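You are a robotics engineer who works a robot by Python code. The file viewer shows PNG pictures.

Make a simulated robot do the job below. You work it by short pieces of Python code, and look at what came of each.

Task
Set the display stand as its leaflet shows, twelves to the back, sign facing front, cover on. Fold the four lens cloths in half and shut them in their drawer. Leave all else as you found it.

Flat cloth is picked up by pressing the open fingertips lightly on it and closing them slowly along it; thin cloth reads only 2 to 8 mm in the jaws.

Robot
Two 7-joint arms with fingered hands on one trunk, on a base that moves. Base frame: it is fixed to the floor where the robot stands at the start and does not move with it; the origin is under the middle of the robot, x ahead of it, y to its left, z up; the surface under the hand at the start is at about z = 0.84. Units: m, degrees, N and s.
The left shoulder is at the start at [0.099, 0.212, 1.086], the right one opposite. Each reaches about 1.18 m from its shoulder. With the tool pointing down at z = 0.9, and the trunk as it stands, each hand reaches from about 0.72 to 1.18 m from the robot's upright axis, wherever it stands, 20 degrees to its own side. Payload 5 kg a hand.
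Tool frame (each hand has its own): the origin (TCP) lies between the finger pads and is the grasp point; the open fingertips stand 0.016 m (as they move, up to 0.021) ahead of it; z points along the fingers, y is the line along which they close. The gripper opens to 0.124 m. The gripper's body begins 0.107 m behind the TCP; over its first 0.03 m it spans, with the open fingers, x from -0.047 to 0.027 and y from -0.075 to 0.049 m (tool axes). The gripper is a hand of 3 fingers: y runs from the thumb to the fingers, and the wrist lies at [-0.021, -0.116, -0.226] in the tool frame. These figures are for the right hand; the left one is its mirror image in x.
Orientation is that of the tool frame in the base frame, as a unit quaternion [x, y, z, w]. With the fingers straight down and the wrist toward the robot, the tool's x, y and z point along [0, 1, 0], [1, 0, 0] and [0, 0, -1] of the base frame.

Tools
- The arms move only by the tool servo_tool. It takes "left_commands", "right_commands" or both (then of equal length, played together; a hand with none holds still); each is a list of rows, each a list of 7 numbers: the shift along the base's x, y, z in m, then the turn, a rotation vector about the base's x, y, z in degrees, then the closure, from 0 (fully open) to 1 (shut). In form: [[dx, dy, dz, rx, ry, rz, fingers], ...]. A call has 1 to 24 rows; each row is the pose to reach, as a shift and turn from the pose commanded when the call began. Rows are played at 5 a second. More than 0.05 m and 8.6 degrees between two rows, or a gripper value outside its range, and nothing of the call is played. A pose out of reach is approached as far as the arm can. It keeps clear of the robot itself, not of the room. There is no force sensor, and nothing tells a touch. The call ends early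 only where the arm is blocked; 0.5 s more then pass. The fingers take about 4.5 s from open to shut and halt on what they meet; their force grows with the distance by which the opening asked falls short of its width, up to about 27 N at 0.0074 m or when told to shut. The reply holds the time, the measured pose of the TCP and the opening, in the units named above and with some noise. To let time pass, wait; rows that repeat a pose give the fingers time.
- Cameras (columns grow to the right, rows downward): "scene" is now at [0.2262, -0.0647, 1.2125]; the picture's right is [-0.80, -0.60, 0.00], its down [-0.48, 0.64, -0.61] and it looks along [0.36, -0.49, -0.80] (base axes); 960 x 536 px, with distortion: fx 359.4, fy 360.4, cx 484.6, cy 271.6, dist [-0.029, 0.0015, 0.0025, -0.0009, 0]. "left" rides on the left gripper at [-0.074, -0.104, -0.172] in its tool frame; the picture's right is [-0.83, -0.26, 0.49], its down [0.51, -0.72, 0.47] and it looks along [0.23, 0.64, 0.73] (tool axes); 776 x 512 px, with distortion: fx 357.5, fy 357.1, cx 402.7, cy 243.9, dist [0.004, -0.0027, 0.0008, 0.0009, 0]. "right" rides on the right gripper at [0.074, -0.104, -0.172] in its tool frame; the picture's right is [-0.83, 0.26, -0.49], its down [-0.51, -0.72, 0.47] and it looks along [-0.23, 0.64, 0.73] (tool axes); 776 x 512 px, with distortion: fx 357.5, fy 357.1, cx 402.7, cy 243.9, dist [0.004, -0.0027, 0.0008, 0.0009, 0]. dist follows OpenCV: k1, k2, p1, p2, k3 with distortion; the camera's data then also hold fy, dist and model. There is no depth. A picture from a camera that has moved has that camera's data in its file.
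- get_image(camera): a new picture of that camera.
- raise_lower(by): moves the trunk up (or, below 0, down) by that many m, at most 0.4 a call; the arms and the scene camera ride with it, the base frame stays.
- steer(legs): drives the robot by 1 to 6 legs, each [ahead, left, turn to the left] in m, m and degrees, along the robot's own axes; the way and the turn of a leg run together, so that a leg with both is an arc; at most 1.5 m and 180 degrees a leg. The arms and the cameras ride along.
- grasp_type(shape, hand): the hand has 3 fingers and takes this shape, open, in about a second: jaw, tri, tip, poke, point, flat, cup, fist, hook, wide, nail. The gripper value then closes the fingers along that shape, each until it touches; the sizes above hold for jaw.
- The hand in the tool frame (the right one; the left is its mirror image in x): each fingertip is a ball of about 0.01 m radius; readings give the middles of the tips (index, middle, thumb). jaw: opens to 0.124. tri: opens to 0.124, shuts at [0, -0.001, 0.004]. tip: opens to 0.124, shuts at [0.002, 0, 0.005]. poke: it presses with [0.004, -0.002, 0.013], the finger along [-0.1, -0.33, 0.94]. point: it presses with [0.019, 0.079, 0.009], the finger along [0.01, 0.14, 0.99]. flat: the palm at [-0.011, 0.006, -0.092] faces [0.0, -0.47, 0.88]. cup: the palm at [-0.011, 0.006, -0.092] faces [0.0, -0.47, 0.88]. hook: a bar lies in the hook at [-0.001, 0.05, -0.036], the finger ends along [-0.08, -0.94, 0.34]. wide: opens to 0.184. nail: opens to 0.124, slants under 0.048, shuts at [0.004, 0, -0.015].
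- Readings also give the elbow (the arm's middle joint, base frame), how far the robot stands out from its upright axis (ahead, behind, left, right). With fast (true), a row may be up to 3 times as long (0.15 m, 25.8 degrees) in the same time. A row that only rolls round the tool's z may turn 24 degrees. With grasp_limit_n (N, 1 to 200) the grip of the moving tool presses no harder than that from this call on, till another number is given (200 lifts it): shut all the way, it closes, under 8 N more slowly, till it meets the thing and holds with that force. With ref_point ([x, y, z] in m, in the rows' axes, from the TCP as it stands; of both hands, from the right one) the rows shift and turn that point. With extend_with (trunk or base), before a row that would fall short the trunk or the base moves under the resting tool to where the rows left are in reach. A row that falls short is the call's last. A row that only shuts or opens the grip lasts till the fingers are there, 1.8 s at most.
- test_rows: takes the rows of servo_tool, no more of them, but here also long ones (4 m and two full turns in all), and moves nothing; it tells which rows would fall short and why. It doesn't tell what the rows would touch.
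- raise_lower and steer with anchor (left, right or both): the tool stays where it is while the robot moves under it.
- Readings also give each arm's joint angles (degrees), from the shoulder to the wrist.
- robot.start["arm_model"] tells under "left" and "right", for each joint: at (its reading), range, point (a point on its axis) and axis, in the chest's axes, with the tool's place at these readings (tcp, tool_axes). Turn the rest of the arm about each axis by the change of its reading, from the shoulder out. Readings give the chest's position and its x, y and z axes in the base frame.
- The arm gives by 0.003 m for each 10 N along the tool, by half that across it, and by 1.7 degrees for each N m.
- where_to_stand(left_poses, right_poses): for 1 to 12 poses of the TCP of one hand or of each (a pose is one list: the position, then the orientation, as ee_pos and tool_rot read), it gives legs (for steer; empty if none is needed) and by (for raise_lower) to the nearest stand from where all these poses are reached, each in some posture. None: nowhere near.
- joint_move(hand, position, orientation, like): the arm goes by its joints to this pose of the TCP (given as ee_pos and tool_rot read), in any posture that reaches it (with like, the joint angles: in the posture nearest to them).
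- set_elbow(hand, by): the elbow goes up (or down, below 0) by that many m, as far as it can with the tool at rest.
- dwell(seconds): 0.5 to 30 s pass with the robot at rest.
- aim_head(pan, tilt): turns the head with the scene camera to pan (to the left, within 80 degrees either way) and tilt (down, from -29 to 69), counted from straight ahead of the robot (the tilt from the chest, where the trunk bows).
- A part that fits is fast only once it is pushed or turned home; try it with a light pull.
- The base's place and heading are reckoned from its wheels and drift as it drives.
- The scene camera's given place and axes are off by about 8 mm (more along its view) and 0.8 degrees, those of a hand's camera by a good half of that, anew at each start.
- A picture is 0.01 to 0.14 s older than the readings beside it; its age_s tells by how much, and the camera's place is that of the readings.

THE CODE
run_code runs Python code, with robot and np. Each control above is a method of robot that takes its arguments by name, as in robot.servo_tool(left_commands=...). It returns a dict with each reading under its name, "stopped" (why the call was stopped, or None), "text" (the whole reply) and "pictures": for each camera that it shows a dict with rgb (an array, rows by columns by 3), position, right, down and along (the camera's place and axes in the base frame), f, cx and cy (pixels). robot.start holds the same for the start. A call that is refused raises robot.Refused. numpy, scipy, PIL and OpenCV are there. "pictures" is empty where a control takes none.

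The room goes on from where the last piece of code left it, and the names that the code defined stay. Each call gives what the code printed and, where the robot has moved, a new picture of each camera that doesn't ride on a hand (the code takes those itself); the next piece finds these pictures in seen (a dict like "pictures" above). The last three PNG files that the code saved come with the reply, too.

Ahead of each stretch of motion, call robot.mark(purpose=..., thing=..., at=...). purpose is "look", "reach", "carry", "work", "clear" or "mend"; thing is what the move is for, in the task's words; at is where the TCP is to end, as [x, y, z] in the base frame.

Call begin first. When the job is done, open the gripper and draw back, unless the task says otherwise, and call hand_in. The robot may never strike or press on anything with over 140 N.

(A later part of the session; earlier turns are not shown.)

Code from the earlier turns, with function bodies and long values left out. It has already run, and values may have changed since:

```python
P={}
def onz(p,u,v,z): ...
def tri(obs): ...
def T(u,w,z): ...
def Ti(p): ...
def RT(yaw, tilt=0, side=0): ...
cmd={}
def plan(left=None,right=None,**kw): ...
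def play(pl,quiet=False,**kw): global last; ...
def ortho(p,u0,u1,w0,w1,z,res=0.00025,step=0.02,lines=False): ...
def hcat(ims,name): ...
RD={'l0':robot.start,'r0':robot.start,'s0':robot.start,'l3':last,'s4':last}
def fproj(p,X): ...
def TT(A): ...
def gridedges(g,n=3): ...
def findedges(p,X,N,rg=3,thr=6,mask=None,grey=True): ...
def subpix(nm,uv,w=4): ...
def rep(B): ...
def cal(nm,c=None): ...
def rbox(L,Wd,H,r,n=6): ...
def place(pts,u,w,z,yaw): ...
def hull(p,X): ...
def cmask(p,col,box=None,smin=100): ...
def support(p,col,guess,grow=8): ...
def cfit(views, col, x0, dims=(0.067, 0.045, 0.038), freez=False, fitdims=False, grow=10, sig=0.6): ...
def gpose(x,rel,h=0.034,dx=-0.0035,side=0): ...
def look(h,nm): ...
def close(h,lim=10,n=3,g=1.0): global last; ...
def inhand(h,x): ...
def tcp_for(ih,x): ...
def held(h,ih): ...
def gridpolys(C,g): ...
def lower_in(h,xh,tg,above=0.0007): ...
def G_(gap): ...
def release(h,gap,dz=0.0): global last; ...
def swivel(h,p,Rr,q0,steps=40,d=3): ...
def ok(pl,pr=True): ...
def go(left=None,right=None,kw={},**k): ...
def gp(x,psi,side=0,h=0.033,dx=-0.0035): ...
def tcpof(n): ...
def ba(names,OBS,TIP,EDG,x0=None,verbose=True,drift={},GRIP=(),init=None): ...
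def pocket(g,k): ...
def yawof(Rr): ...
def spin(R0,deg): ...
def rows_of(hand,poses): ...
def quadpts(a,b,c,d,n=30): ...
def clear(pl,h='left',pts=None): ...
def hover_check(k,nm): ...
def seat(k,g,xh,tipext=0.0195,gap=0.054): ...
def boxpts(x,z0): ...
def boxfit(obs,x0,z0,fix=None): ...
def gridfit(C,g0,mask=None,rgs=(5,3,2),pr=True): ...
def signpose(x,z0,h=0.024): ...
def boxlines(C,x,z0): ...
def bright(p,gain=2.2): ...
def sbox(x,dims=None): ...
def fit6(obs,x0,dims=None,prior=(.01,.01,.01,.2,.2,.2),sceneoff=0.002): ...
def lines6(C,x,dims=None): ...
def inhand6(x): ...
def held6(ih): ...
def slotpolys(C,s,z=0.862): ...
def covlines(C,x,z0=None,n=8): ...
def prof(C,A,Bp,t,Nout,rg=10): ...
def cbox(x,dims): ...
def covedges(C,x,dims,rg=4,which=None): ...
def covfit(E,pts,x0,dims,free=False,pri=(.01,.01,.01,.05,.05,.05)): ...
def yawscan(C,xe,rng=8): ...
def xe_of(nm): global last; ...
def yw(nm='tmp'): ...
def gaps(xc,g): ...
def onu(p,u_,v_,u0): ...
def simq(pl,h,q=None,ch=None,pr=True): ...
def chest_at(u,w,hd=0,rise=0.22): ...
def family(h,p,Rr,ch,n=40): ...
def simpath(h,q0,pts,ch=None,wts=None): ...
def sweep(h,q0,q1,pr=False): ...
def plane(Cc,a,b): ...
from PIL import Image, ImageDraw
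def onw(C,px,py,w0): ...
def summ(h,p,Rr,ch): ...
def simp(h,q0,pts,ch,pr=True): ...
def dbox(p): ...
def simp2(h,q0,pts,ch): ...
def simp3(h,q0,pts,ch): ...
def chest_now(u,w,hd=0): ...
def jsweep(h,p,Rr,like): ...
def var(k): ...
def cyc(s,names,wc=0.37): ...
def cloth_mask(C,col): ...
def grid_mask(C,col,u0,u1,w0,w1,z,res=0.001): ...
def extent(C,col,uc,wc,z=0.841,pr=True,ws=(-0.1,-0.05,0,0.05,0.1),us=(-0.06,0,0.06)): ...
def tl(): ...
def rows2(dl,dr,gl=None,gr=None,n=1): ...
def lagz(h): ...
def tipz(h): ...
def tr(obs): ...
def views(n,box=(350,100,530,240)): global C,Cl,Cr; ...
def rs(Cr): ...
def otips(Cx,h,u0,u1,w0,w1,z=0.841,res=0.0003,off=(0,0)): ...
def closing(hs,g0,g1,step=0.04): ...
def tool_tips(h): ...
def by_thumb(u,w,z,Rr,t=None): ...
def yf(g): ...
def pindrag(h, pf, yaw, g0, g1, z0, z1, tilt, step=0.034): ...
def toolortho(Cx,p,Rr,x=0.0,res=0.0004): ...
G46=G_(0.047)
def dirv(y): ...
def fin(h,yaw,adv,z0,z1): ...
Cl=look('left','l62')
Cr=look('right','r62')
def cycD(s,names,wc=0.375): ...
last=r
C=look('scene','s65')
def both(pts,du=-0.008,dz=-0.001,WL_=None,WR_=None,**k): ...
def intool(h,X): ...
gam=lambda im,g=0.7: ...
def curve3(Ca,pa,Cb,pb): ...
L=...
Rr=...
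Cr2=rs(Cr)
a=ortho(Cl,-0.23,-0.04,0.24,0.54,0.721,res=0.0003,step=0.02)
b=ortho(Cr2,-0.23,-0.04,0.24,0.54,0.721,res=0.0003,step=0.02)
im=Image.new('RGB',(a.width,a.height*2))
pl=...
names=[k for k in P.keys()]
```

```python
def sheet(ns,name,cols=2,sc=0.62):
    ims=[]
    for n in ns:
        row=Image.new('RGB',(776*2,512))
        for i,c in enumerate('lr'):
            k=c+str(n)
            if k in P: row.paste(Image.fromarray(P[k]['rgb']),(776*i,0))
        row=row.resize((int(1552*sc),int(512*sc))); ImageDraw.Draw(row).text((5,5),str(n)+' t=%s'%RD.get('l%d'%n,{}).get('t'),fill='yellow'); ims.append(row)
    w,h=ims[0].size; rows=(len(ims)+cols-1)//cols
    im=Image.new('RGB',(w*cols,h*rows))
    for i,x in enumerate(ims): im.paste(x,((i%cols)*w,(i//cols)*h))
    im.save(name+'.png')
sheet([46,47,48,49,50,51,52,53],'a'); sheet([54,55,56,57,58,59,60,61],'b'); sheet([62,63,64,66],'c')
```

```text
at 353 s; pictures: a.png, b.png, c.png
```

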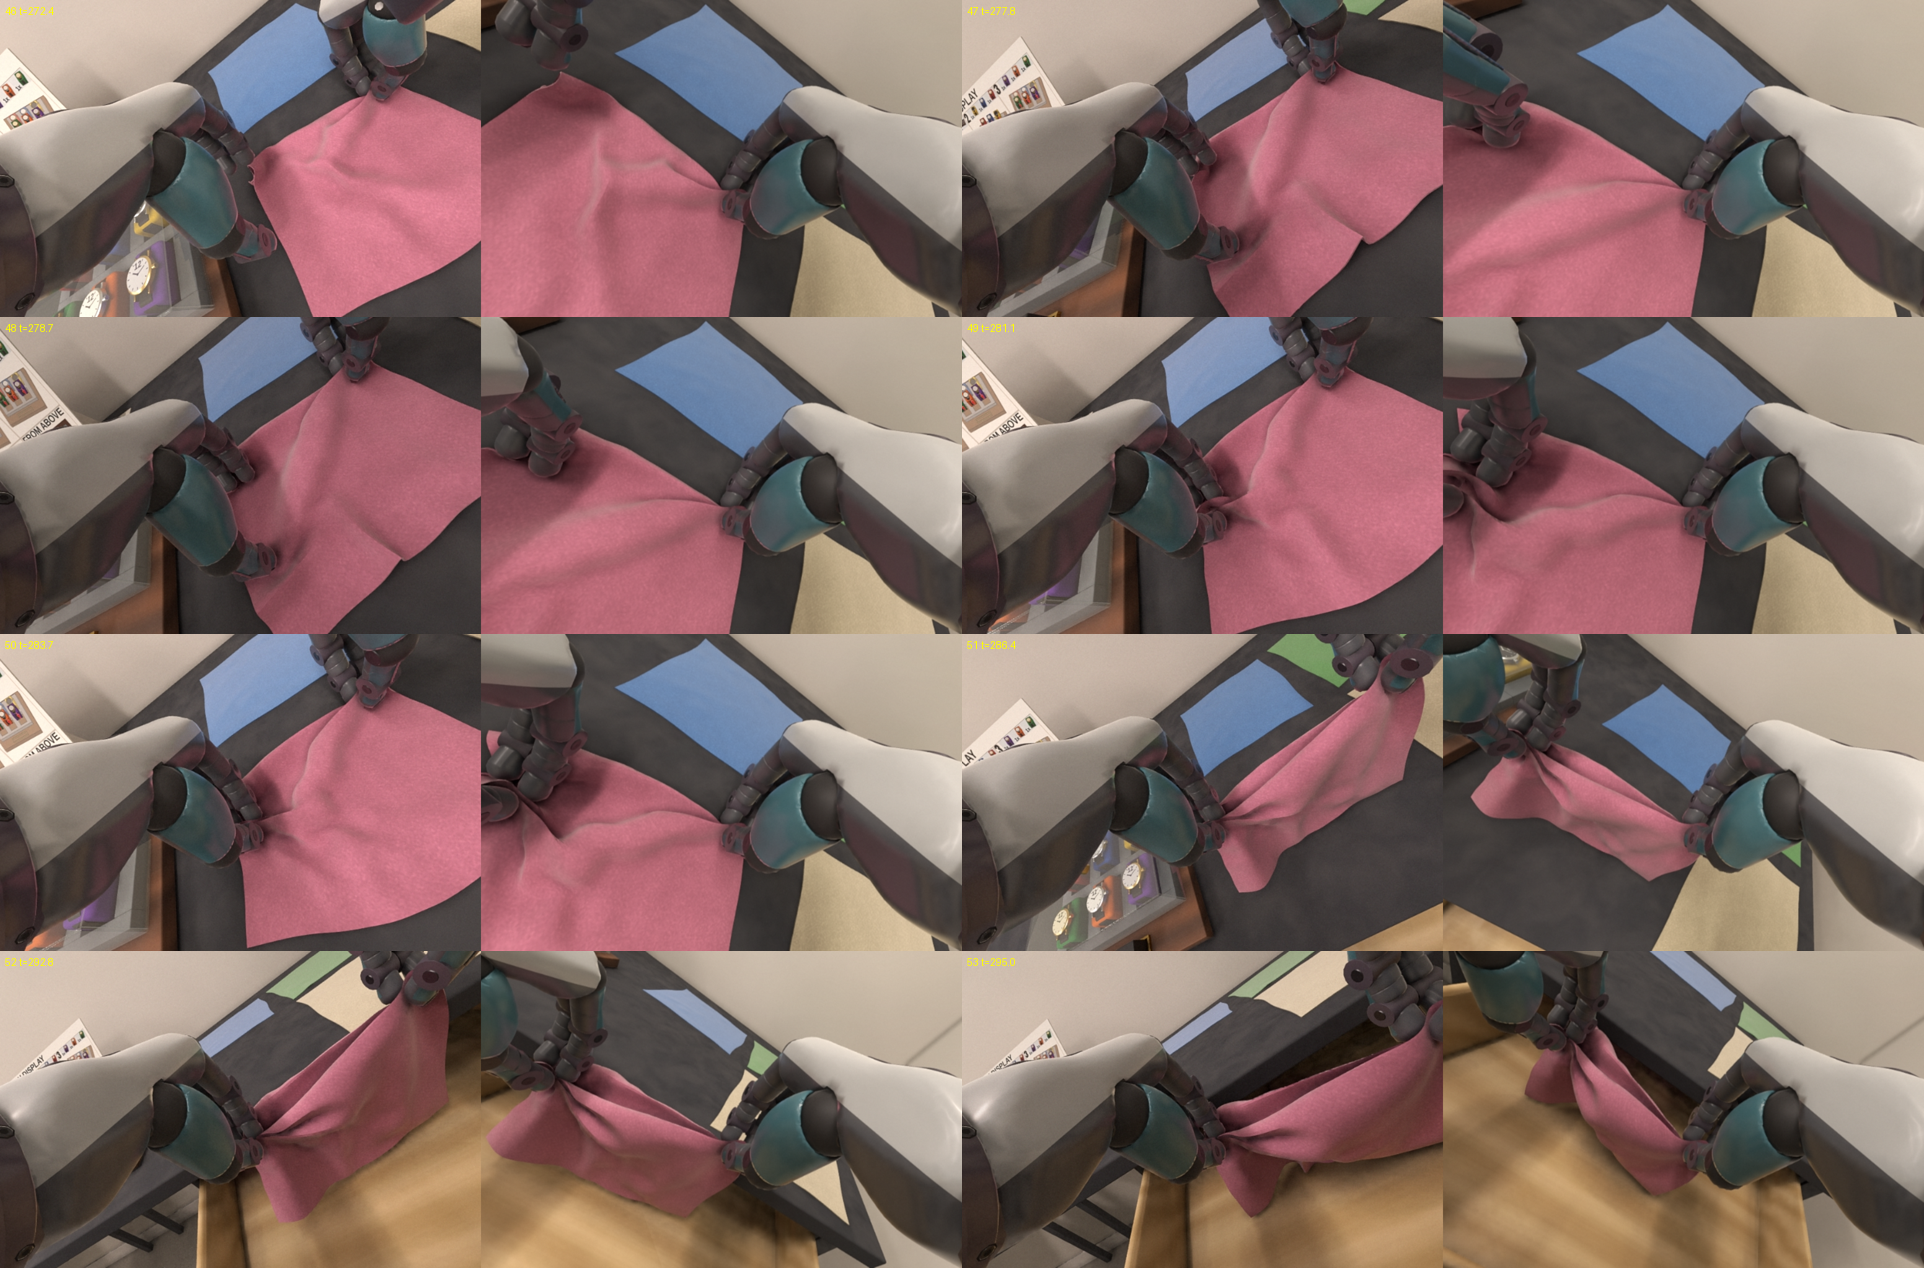

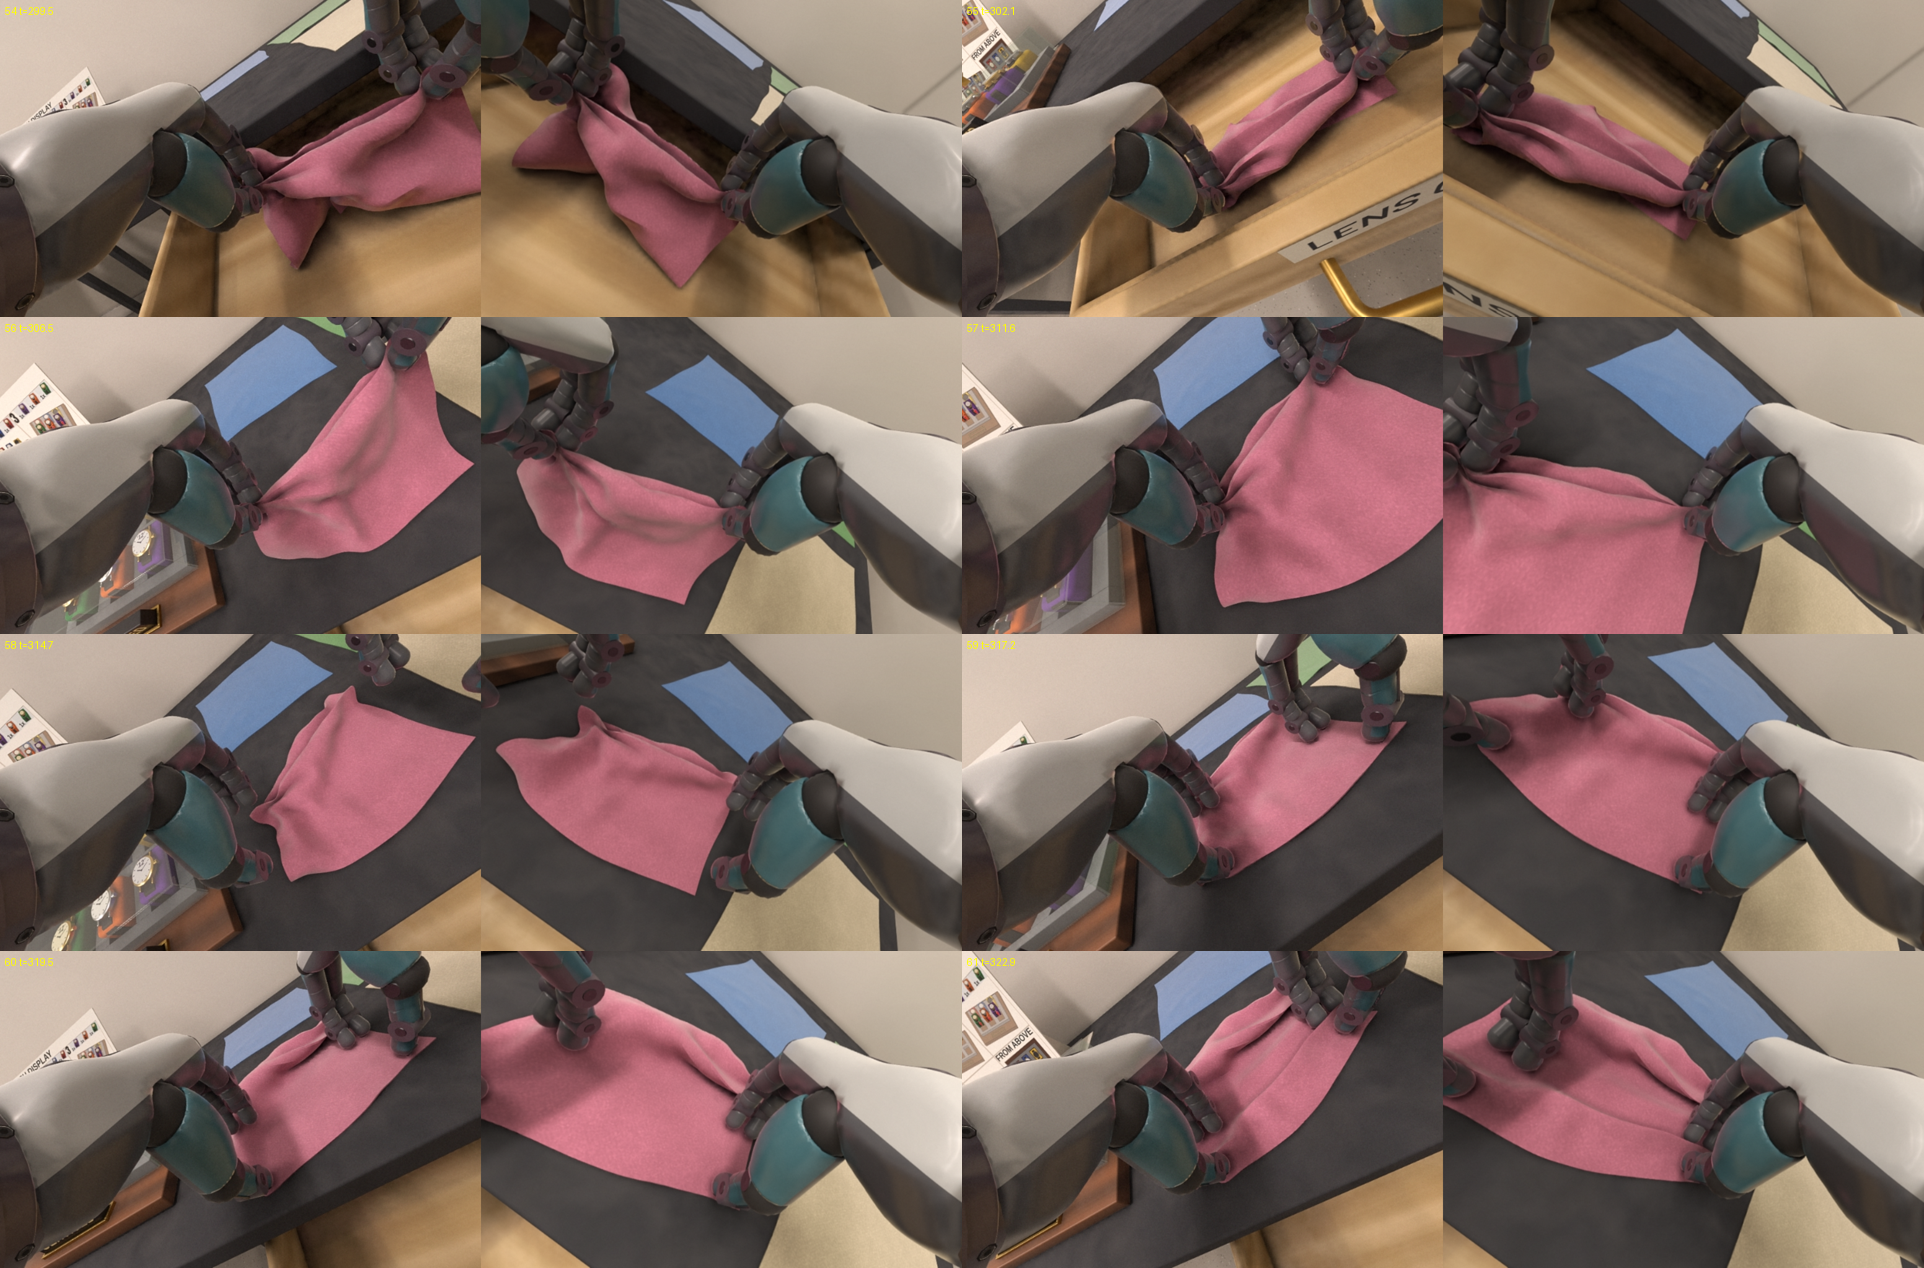

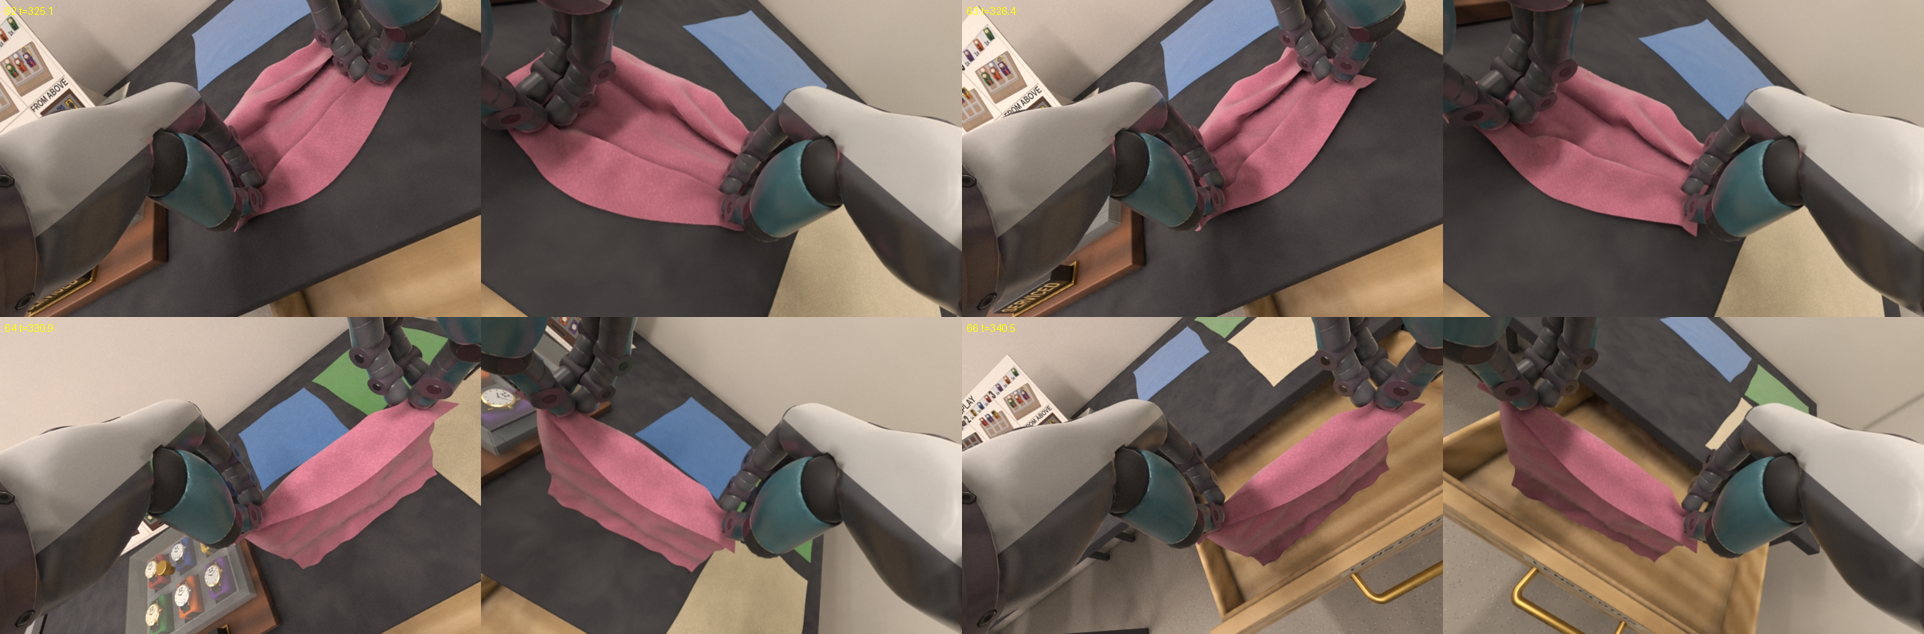

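```python
def both2(pts,du=-0.005,dz=-0.001,sep=0.193,yaw=8,**k):
    L=[dict(p=T(u,w,z),R=RT(-yaw,t),v=v) for u,w,z,t,v in pts]
    Rr=[dict(p=T(u+du,w-sep,z+dz),R=RT(yaw,t),v=v) for u,w,z,t,v in pts]
    return plan(L,Rr,**k)
pl=both2([(-0.145,0.484,0.82,0,0.03),(-0.125,0.49,0.96,0,0.04),(-0.06,0.515,1.075,0,0.04),(0.19,0.552,1.072,0,0.04)],smooth=1.2)
print(len(pl['left']),ok(pl))
for h in pl: o=simq(pl,h); print(min(x[1][1] for x in o), max(x[0][3] for x in o))
print(last['text'][-900:])
```

```text
19 True
   [  6.  33. -42. 119.  -6. -70.  53.] [-0.53  0.89  0.96] 0.0
   [ 10.  34. -40. 126.  -0. -79.  50.] [-0.5   0.89  0.97] 0.0
   [ 18.  34. -35. 135.   8. -93.  47.] [-0.44  0.88  0.98] 0.0
   [  29.   32.  -29.  136.   19. -104.   44.] [-0.37  0.86  1.  ] 0.0
   [  38.   32.  -25.  126.   25. -103.   38.] [-0.31  0.85  1.03] 0.0
   [ 45.  30. -25. 109.  27. -95.  31.] [-0.27  0.83  1.06] 0.0
   [ 50.  28. -26.  97.  28. -90.  26.] [-0.24  0.81  1.08] 0.0001
   [ 50.  28. -26.  97.  28. -90.  26.] [-0.24  0.81  1.08] 0.0001
0.8144 136.4717036905612
   [ 15.  34. -45. 113.   7. -61.  37.] [-0.6  -0.03  0.97] 0.0
   [ 17.  36. -43. 122.  10. -71.  38.] [-0.59 -0.04  0.98] 0.0
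   [ 24.  35. -40. 131.  18. -85.  38.] [-0.53 -0.04  1.  ] 0.0
   [ 37.  29. -38. 130.  25. -98.  37.] [-0.44 -0.01  1.01] 0.0
   [ 47.  22. -38. 118.  27. -99.  34.] [-0.36  0.03  1.04] 0.0
   [ 55.  16. -40.  99.  27. -91.  28.] [-0.3   0.07  1.08] 0.0
   [ 60.  12. -40.  86.  27. -86.  25.] [-0.26  0.1   1.11] 0.0001
   [ 60.  12. -40.  86.  27. -86.  25.] [-0.26  0.1   1.11] 0.0001
-0.0439 131.7697629204088
.0162, 0.0085, 0.0028], [-0.0011, -0.0044, 0.0011]]
left_joint angles: [6.2, 33.4, -42.0, 118.8, -6.1, -69.3, 52.6]
left_elbow: [0.0619, 0.2491, 0.9629]
right_ee_pos: [0.2621, -0.4338, 0.7343]
right_tool_rot: [0.753, 0.658, 0.001, 0.002]
right_finger_gap: 0.004
right_shape: jaw
right_fingertips: [[0.0081, 0.0093, 0.0046], [-0.0162, 0.0076, 0.0026], [-0.0001, -0.0075, 0.0004]]
right_joint angles: [15.1, 34.1, -45.0, 112.9, 7.4, -61.4, 37.2]
right_elbow: [-0.2673, -0.6061, 0.9721]
left joints allow a turn about the tool's z of: [280.0, -80.0]
right joints allow a turn about the tool's z of: [80.0, -250.0]
trunk travel left (down, up): [-0.56, 0.003]
robot x, y, heading: [-0.1505, -0.1537, -25.0]
stands out: [0.56, 0.26, 0.55, 0.55]
chest position: [-0.1625, -0.1484, 1.3787]
chest axes: [[0.8989, -0.4174, -0.1329], [0.4211, 0.907, 0.0], [0.1206, -0.0559, 0.9911]]
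head pan, tilt: [0.0, 65.9]
at 354 s; pictures: scene
```

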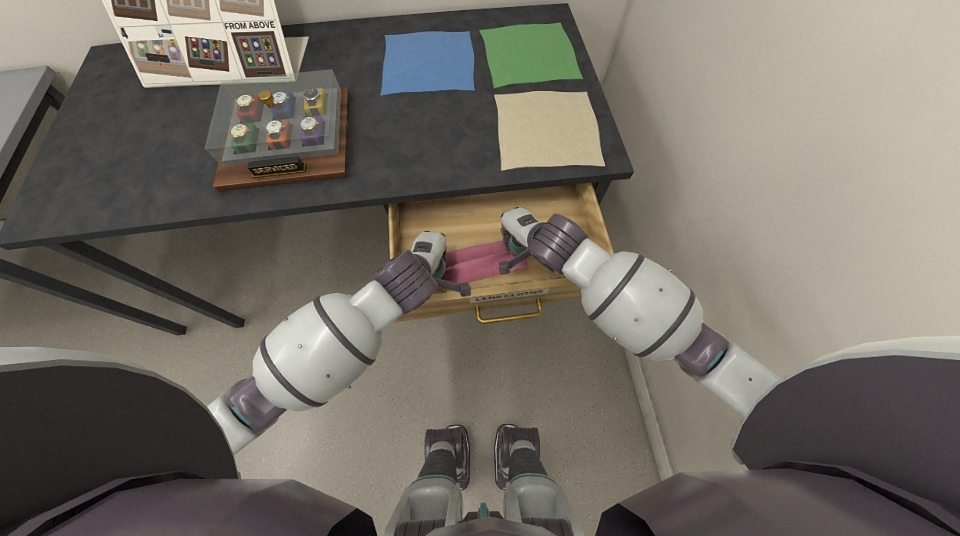

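```python
pl=both2([(-0.145,0.484,0.82,0,0.025),(-0.125,0.49,0.96,0,0.035),(-0.06,0.515,1.078,0,0.035),(0.175,0.552,1.074,0,0.035),(0.172,0.552,1.052,0,0.012),(0.14,0.552,1.028,0,0.02),(-0.008,0.552,0.893,4,0.026),(-0.038,0.552,0.860,6,0.015)],smooth=1.0)
print(len(pl['left']),ok(pl))
robot.mark(purpose='mend',thing='pink lens cloth',at=[float(x) for x in pl['left'][-1][0]])
play(pl)
tl()
views(72,(340,90,640,280))
```

```text
35 True
left t 362.6 T [-0.0383  0.5529  0.861 ] cmd [-0.038  0.552  0.86 ] yaw -8.0 rot err 0.3 gap 0.0065 q [12.5, 35.9, -27.2, 122.0, 8.1, -72.4, 41.1] elb [-0.4746  0.9045  0.9839]
right t 362.6 T [-0.0438  0.3595  0.8606] cmd [-0.043  0.359  0.859] yaw 7.9 rot err 0.3 gap 0.004 q [27.5, 25.8, -46.6, 114.7, 7.3, -72.8, 38.3] elb [-0.4912  0.0218  0.9699]
left lag mm [-0.3  0.9  1. ] z 0.861 gap 0.0065 rot [0.1 0.3 0. ] tips [[-0.0279, 0.5442, 0.8581], [-0.0274, 0.5677, 0.859], [-0.0427, 0.5524, 0.8595]]
right lag mm [-0.8  0.5  1.6] z 0.8606 gap 0.004 rot [-0.1 -0.3 -0.1] tips [[-0.0352, 0.3688, 0.857], [-0.0338, 0.3445, 0.8589], [-0.0511, 0.3584, 0.8594]]
at 363 s; pictures: scene, a.png, b.png
```

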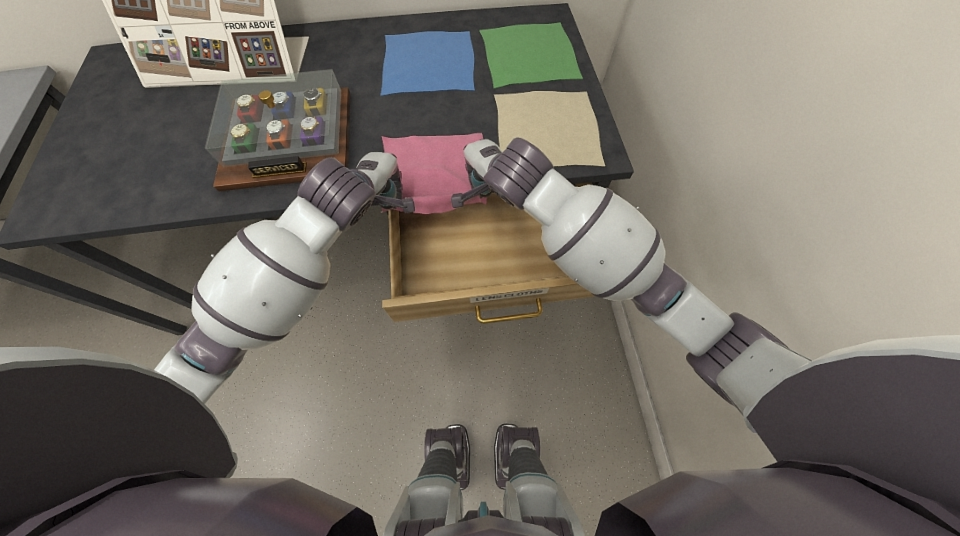

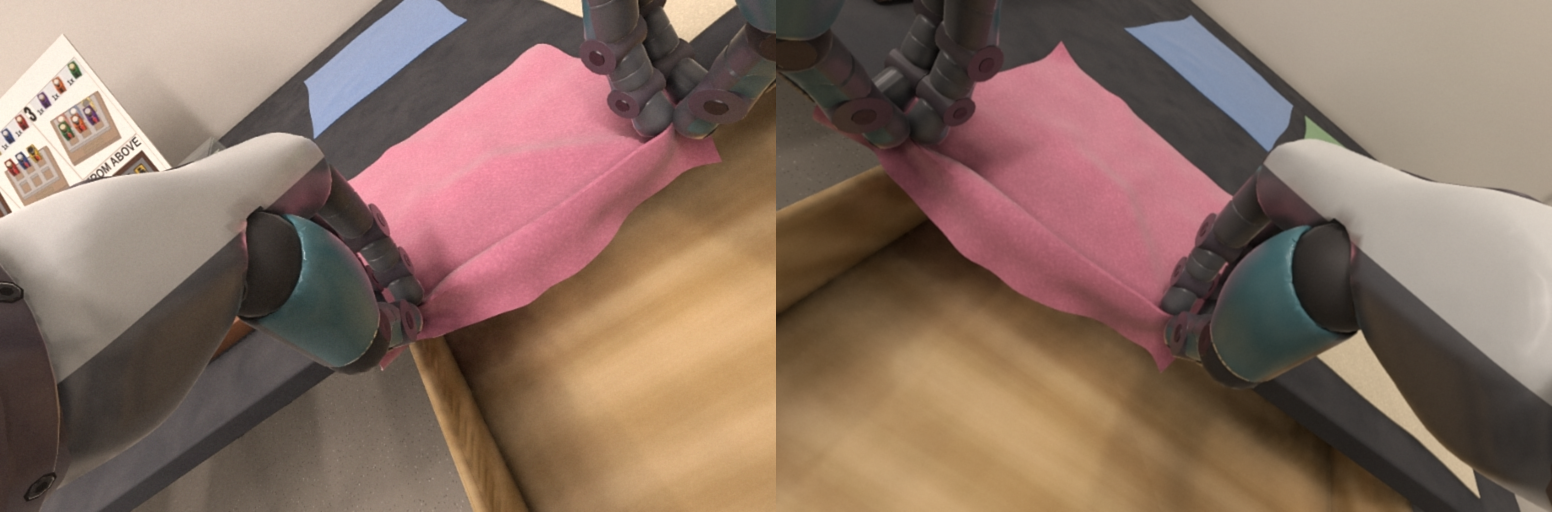

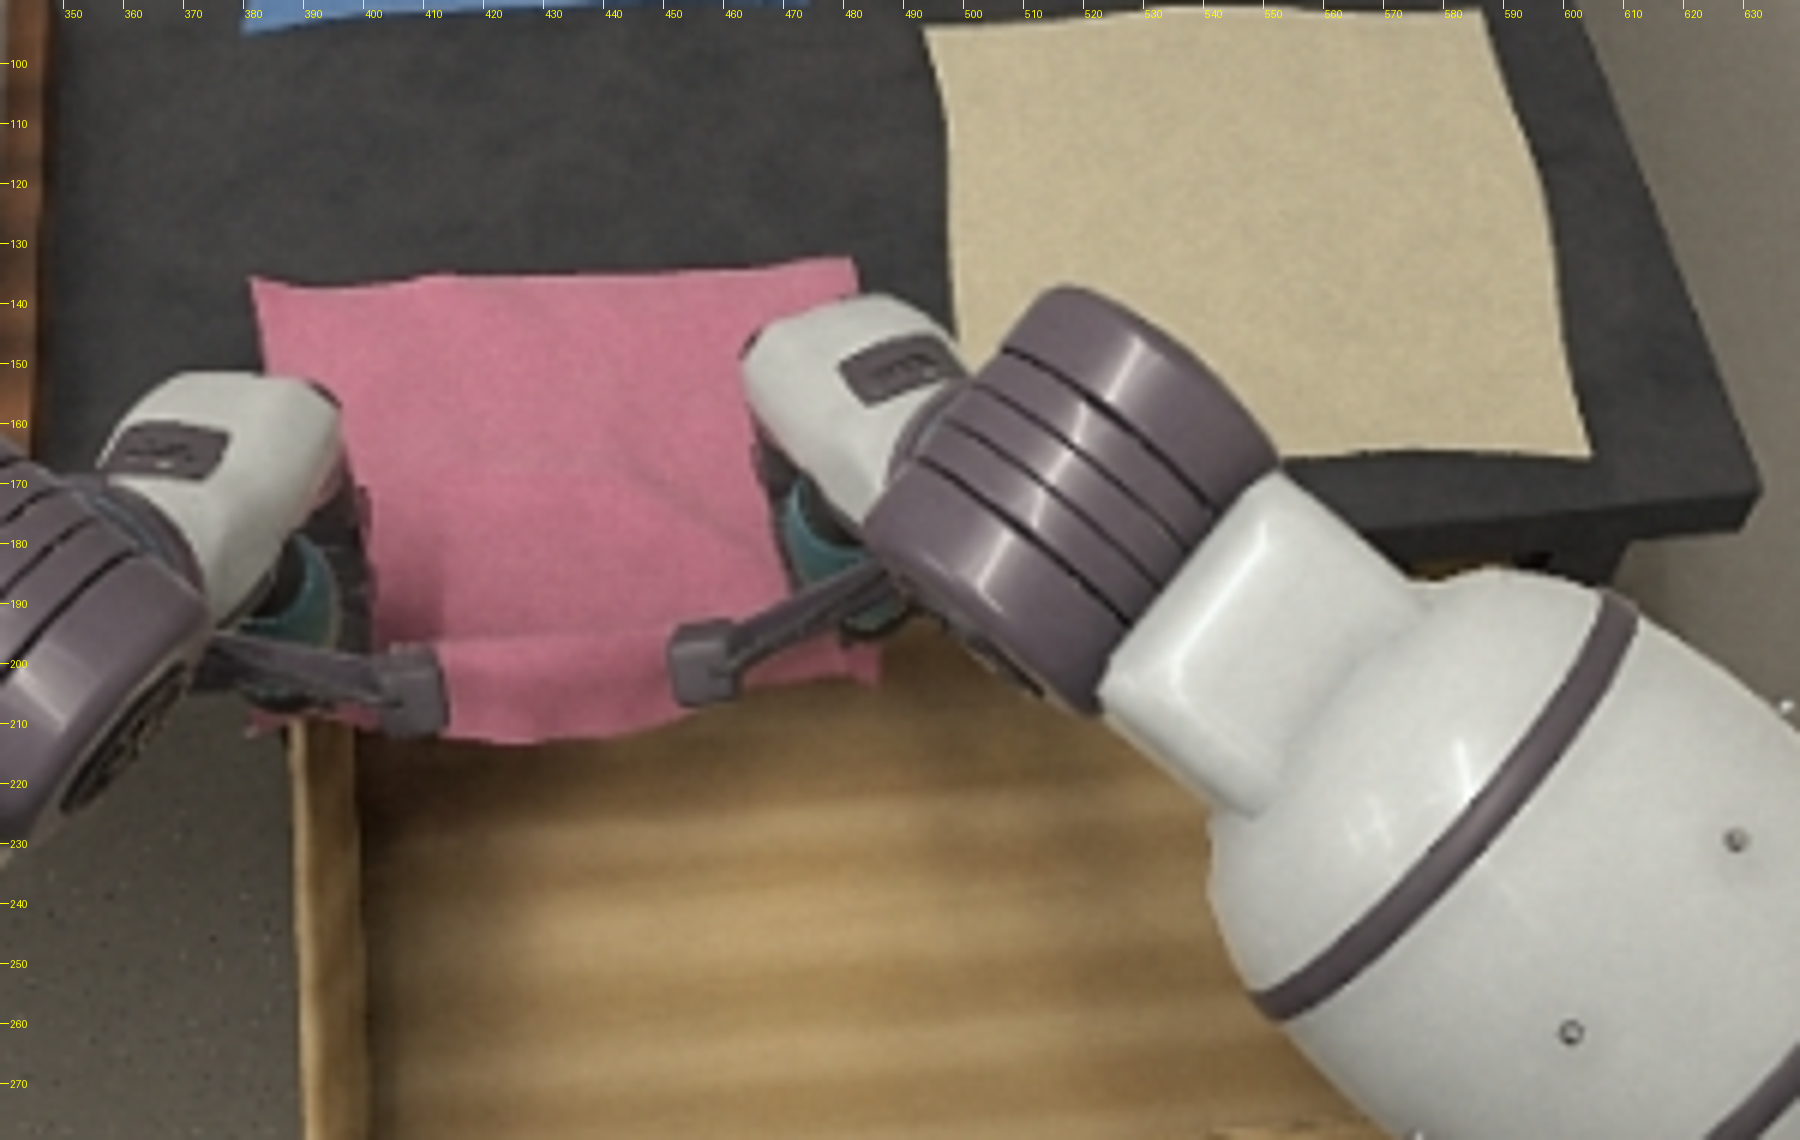

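```python
Cr2=rs(Cr)
for x,y in [(381,135.7),(392,137.7),(410,135.5),(440,135),(465,134.3),(481.5,132.3),(383.3,151),(482.5,138)]: print((x,y),Ti(onz(C,x,y,0.841)))
ims=[otips(Cl,'left',-0.1,0.2,0.29,0.62,res=0.0005),otips(Cr,'right',-0.1,0.2,0.29,0.62,res=0.0005),ortho(C,-0.1,0.2,0.29,0.62,0.841,res=0.0005)]
hcat(ims,'a')
for nm,obs in dict(lipR=[(Cl,721,162),(Cr2,1161-776,374),(C,486,204)],lipL=[(Cl,382,370),(Cr2,813-776,116),(C,380.5,212.3)]).items():
    X,e=tri(obs); print(nm,Ti(X),e)
```

```text
(381, 135.7) [0.1724 0.5798 0.841 ]
(392, 137.7) [0.1616 0.5532 0.841 ]
(410, 135.5) [0.1621 0.5088 0.841 ]
(440, 135) [0.1526 0.4354 0.841 ]
(465, 134.3) [0.1458 0.374  0.841 ]
(481.5, 132.3) [0.1464 0.3326 0.841 ]
(383.3, 151) [0.1223 0.5757 0.841 ]
(482.5, 138) [0.1276 0.3329 0.841 ]
lipR [-0.049   0.3514  0.816 ] [[-0.7, -0.3], [0.4, 0.4], [-0.1, 0.1]]
lipL [-0.0524  0.5863  0.8409] [[-2.2, 3.5], [3.4, 0.3], [0.6, -0.1]]
at 363 s; pictures: a.png
```

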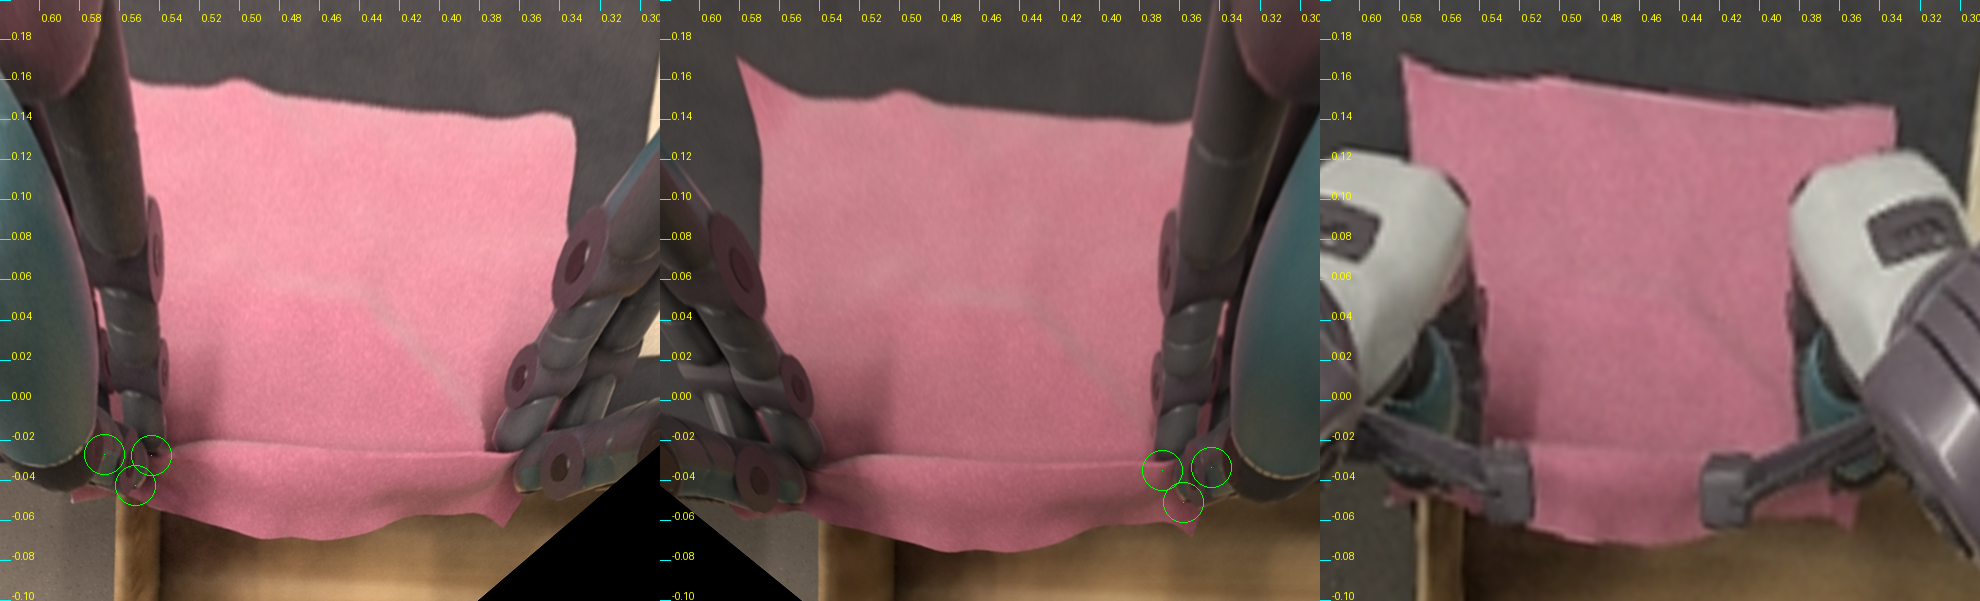

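```python
pL=np.array([0.0345,0.549]); pR=np.array([0.0155,0.356])
L=[dict(p=cmd['left'][0]+[0,0,0.002],g=0.86,n=3),dict(p=T(-0.02,0.551,0.876),g=0.76,n=2.2),dict(p=T(*pL,0.872),R=RT(-8,0.8),g=G46,n=3.2)]
Rr=[dict(p=cmd['right'][0]+[0,0,0.002],g=0.86,n=3),dict(p=T(-0.03,0.358,0.876),g=0.76,n=2.2),dict(p=T(*pR,0.872),R=RT(8,0.8),g=G46,n=3.2)]
pl=plan(L,Rr,smooth=0.5)
print(len(pl['left']),ok(pl))
robot.mark(purpose='mend',thing='pink lens cloth',at=[float(x) for x in pl['left'][-1][0]])
play(pl)
tl()
views(73,(340,90,640,280))
ims=[otips(Cl,'left',-0.1,0.2,0.29,0.62,res=0.0005),otips(Cr,'right',-0.1,0.2,0.29,0.62,res=0.0005),ortho(C,-0.1,0.2,0.29,0.62,0.841,res=0.0005)]
hcat(ims,'c')
```

```text
10 True
left t 366.1 T [0.0339 0.5501 0.873 ] cmd [0.0345 0.549  0.872 ] yaw -8.0 rot err 0.1 gap 0.0428 q [23.4, 33.0, -27.6, 112.2, 16.4, -76.8, 35.6] elb [-0.4024  0.8729  0.9901]
right t 366.1 T [0.0144 0.3564 0.8738] cmd [0.0155 0.356  0.872 ] yaw 7.9 rot err 0.1 gap 0.0428 q [35.6, 22.3, -45.7, 106.0, 15.6, -76.6, 34.4] elb [-0.4282  0.0409  0.988 ]
left lag mm [-0.6  1.1  1. ] z 0.873 gap 0.0428 rot [-0.1  0.1 -0. ] tips [[0.0648, 0.5363, 0.8678], [0.0688, 0.5621, 0.8688], [0.0003, 0.5552, 0.8686]]
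right lag mm [-1.1  0.4  1.8] z 0.8738 gap 0.0428 rot [ 0.1 -0.  -0.1] tips [[0.046, 0.3695, 0.8687], [0.0493, 0.345, 0.8688], [-0.0196, 0.3508, 0.8696]]
at 366 s; pictures: scene, a.png, b.png, c.png
```

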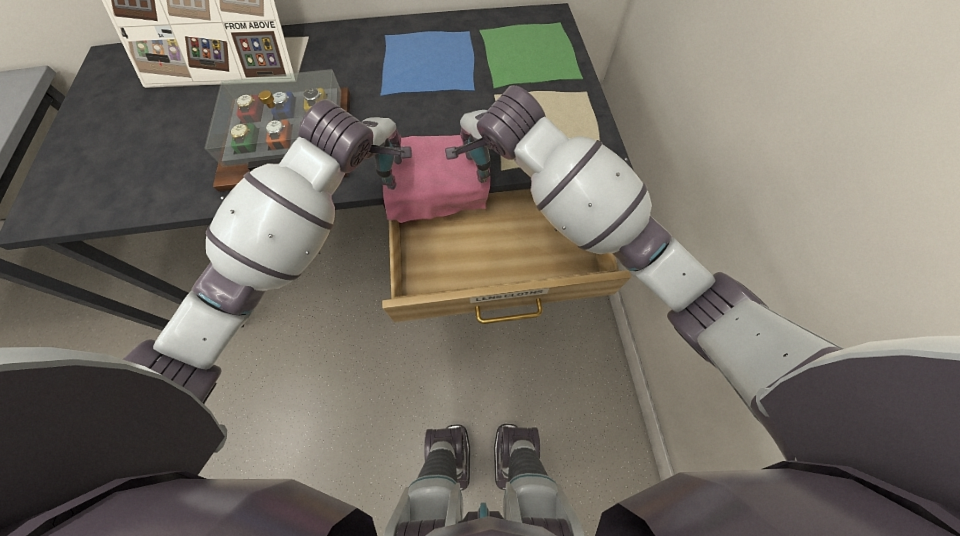

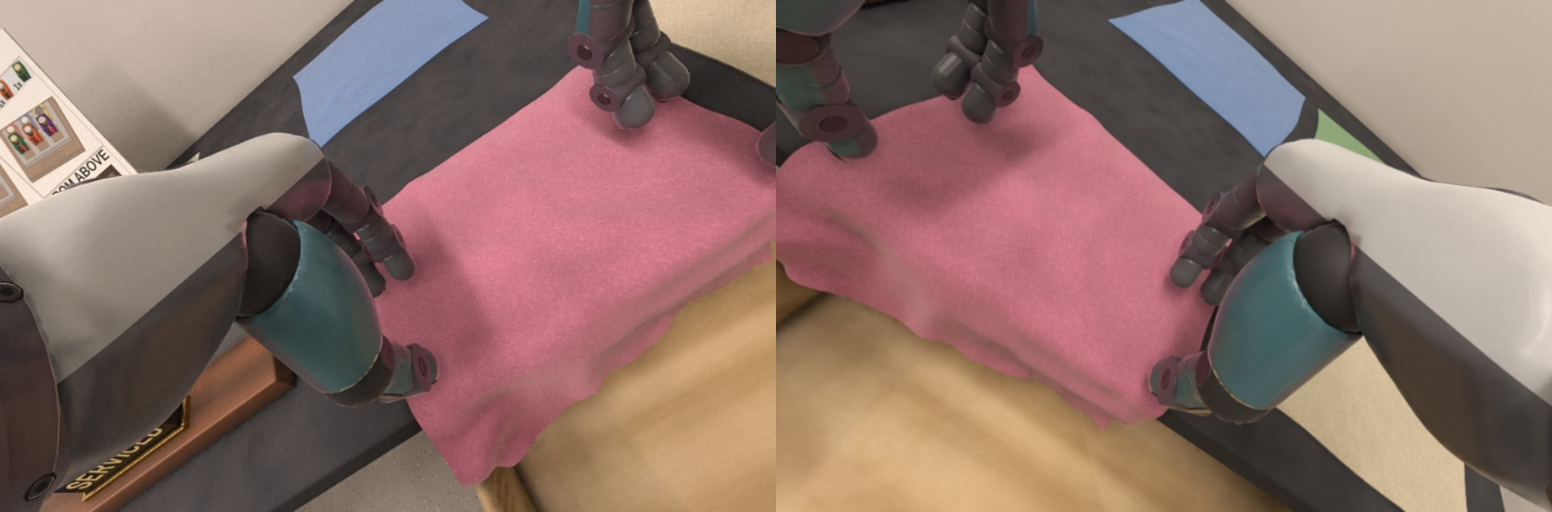

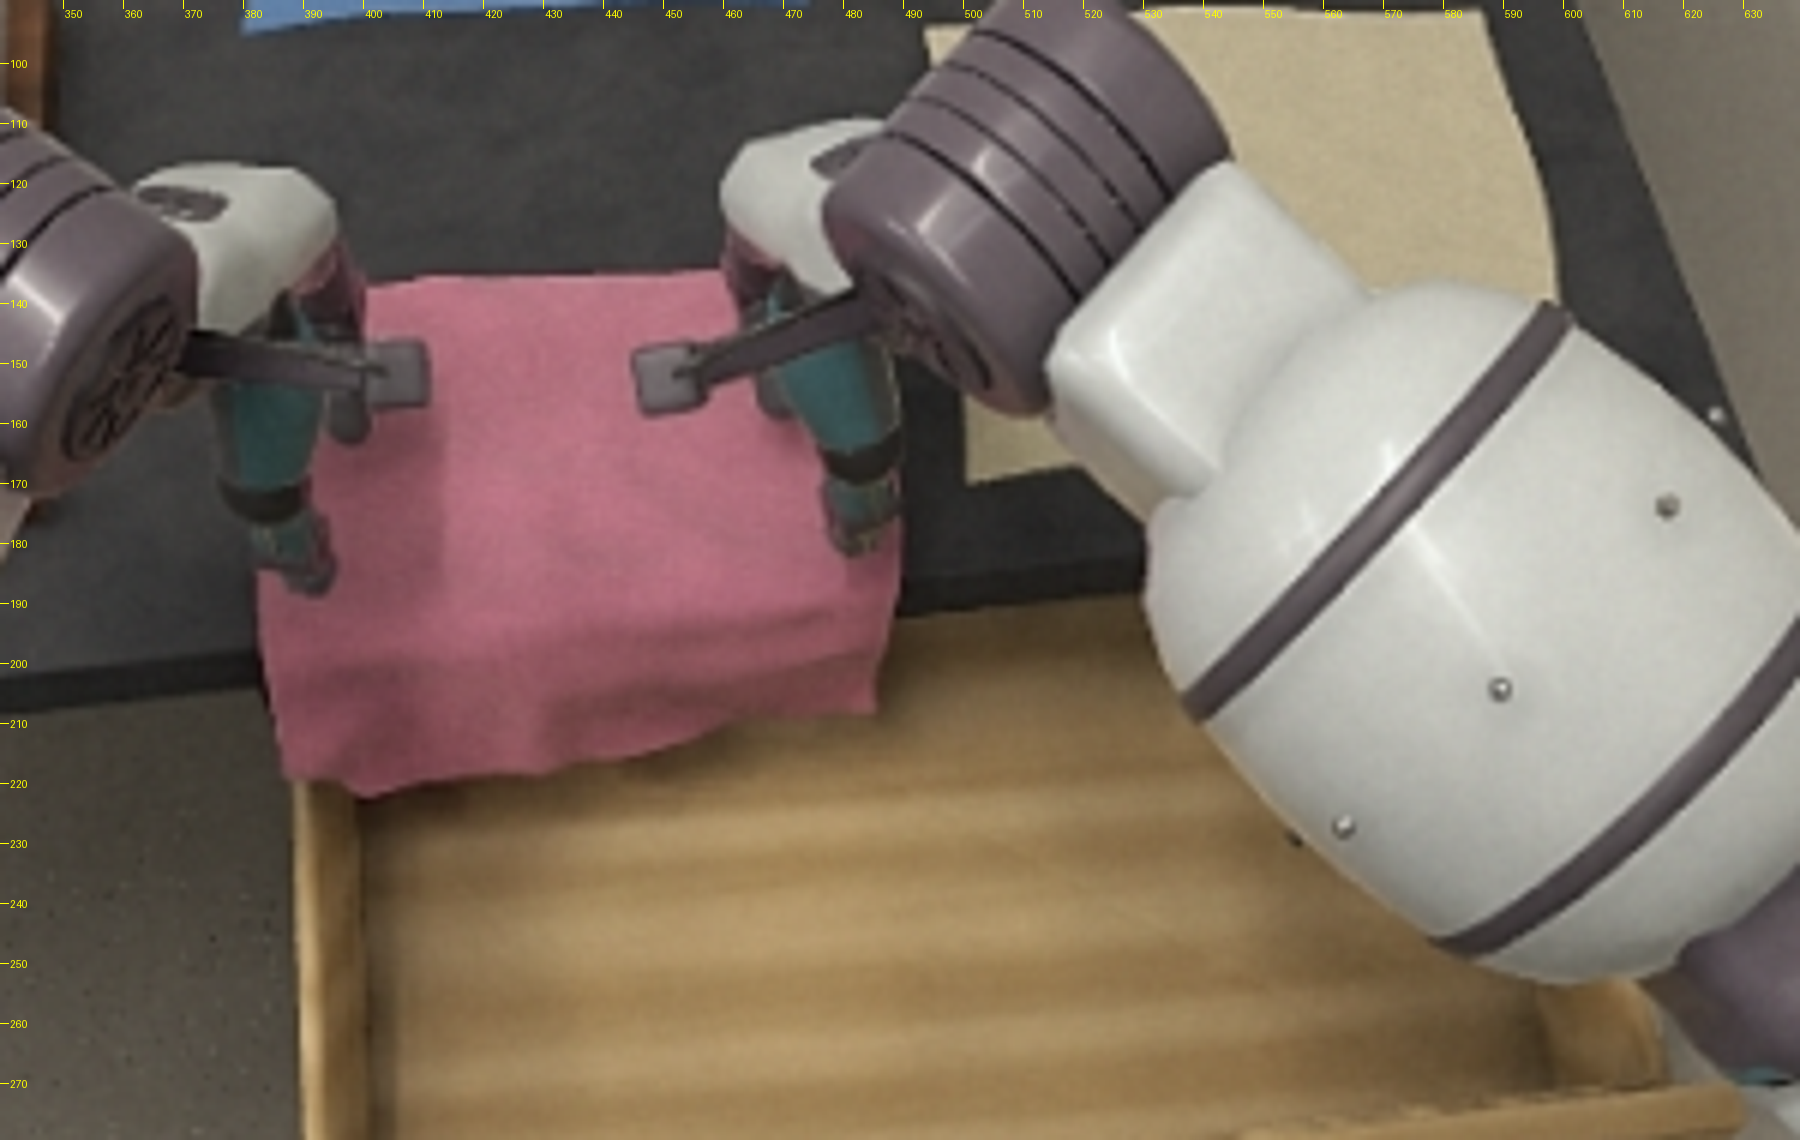

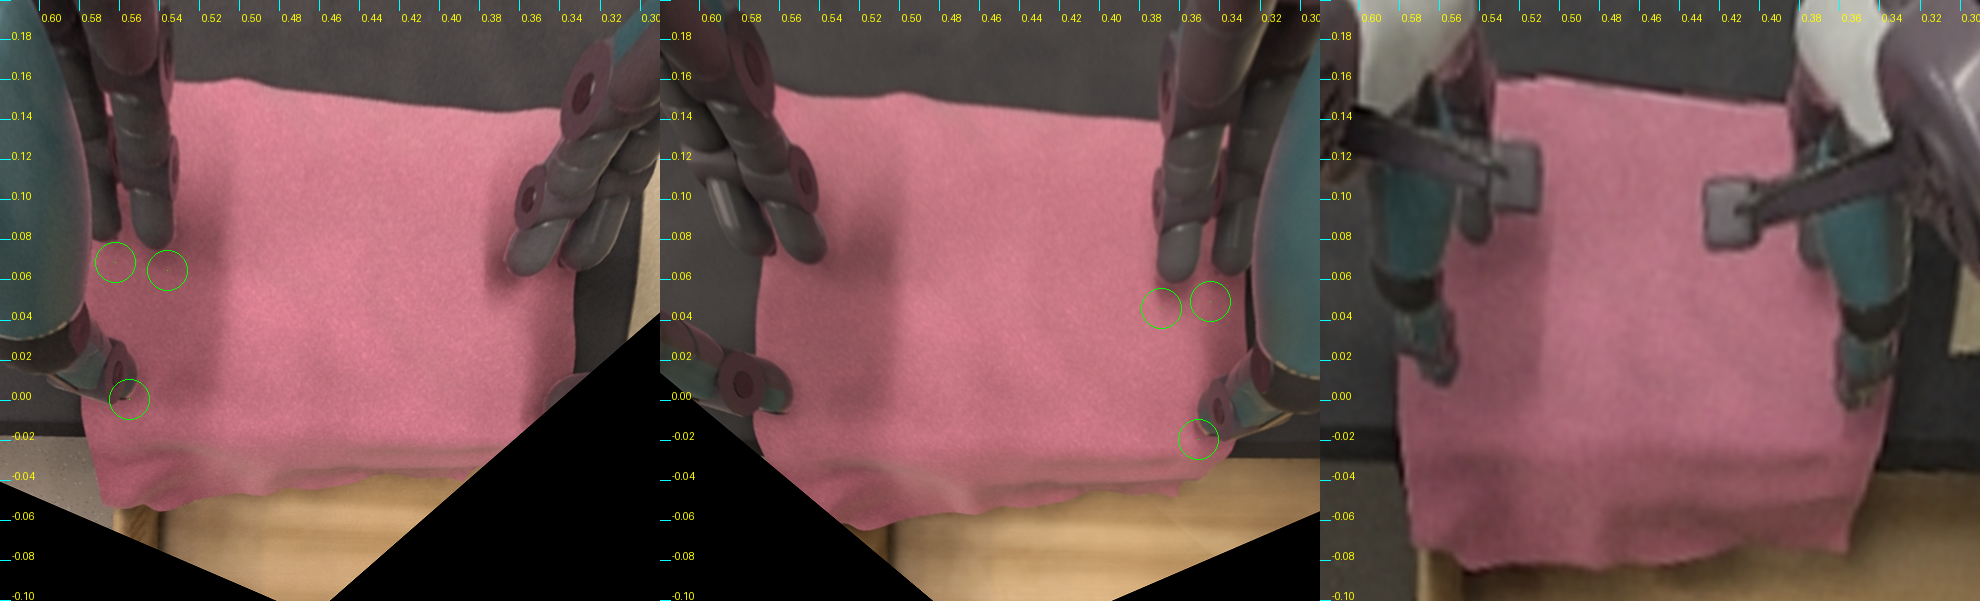

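```python
pL=np.array([0.0365,0.549]); pR=np.array([0.0195,0.356])
pl={'left':[(T(*pL,z),RT(-8,0.8),G46) for z in (0.862,0.8555,0.8528)],'right':[(T(*pR,z),RT(8,0.8),G46) for z in (0.862,0.855,0.8522)]}
robot.mark(purpose='reach',thing='pink lens cloth',at=[float(x) for x in pl['left'][-1][0]])
play(pl,quiet=True,grasp_limit_n=16); tl()
```

```text
left lag mm [-0.5  0.9  2.8] z 0.8556 gap 0.0436 rot [-0.   0.2 -0. ] tips [[0.0669, 0.5361, 0.8504], [0.071, 0.5619, 0.8513], [0.0024, 0.555, 0.8513]]
right lag mm [-1.5  0.4  2.4] z 0.8546 gap 0.0428 rot [ 0.1 -0.  -0.1] tips [[0.0495, 0.3696, 0.8495], [0.0528, 0.345, 0.8496], [-0.0155, 0.3514, 0.8503]]
at 367 s; pictures: scene
```

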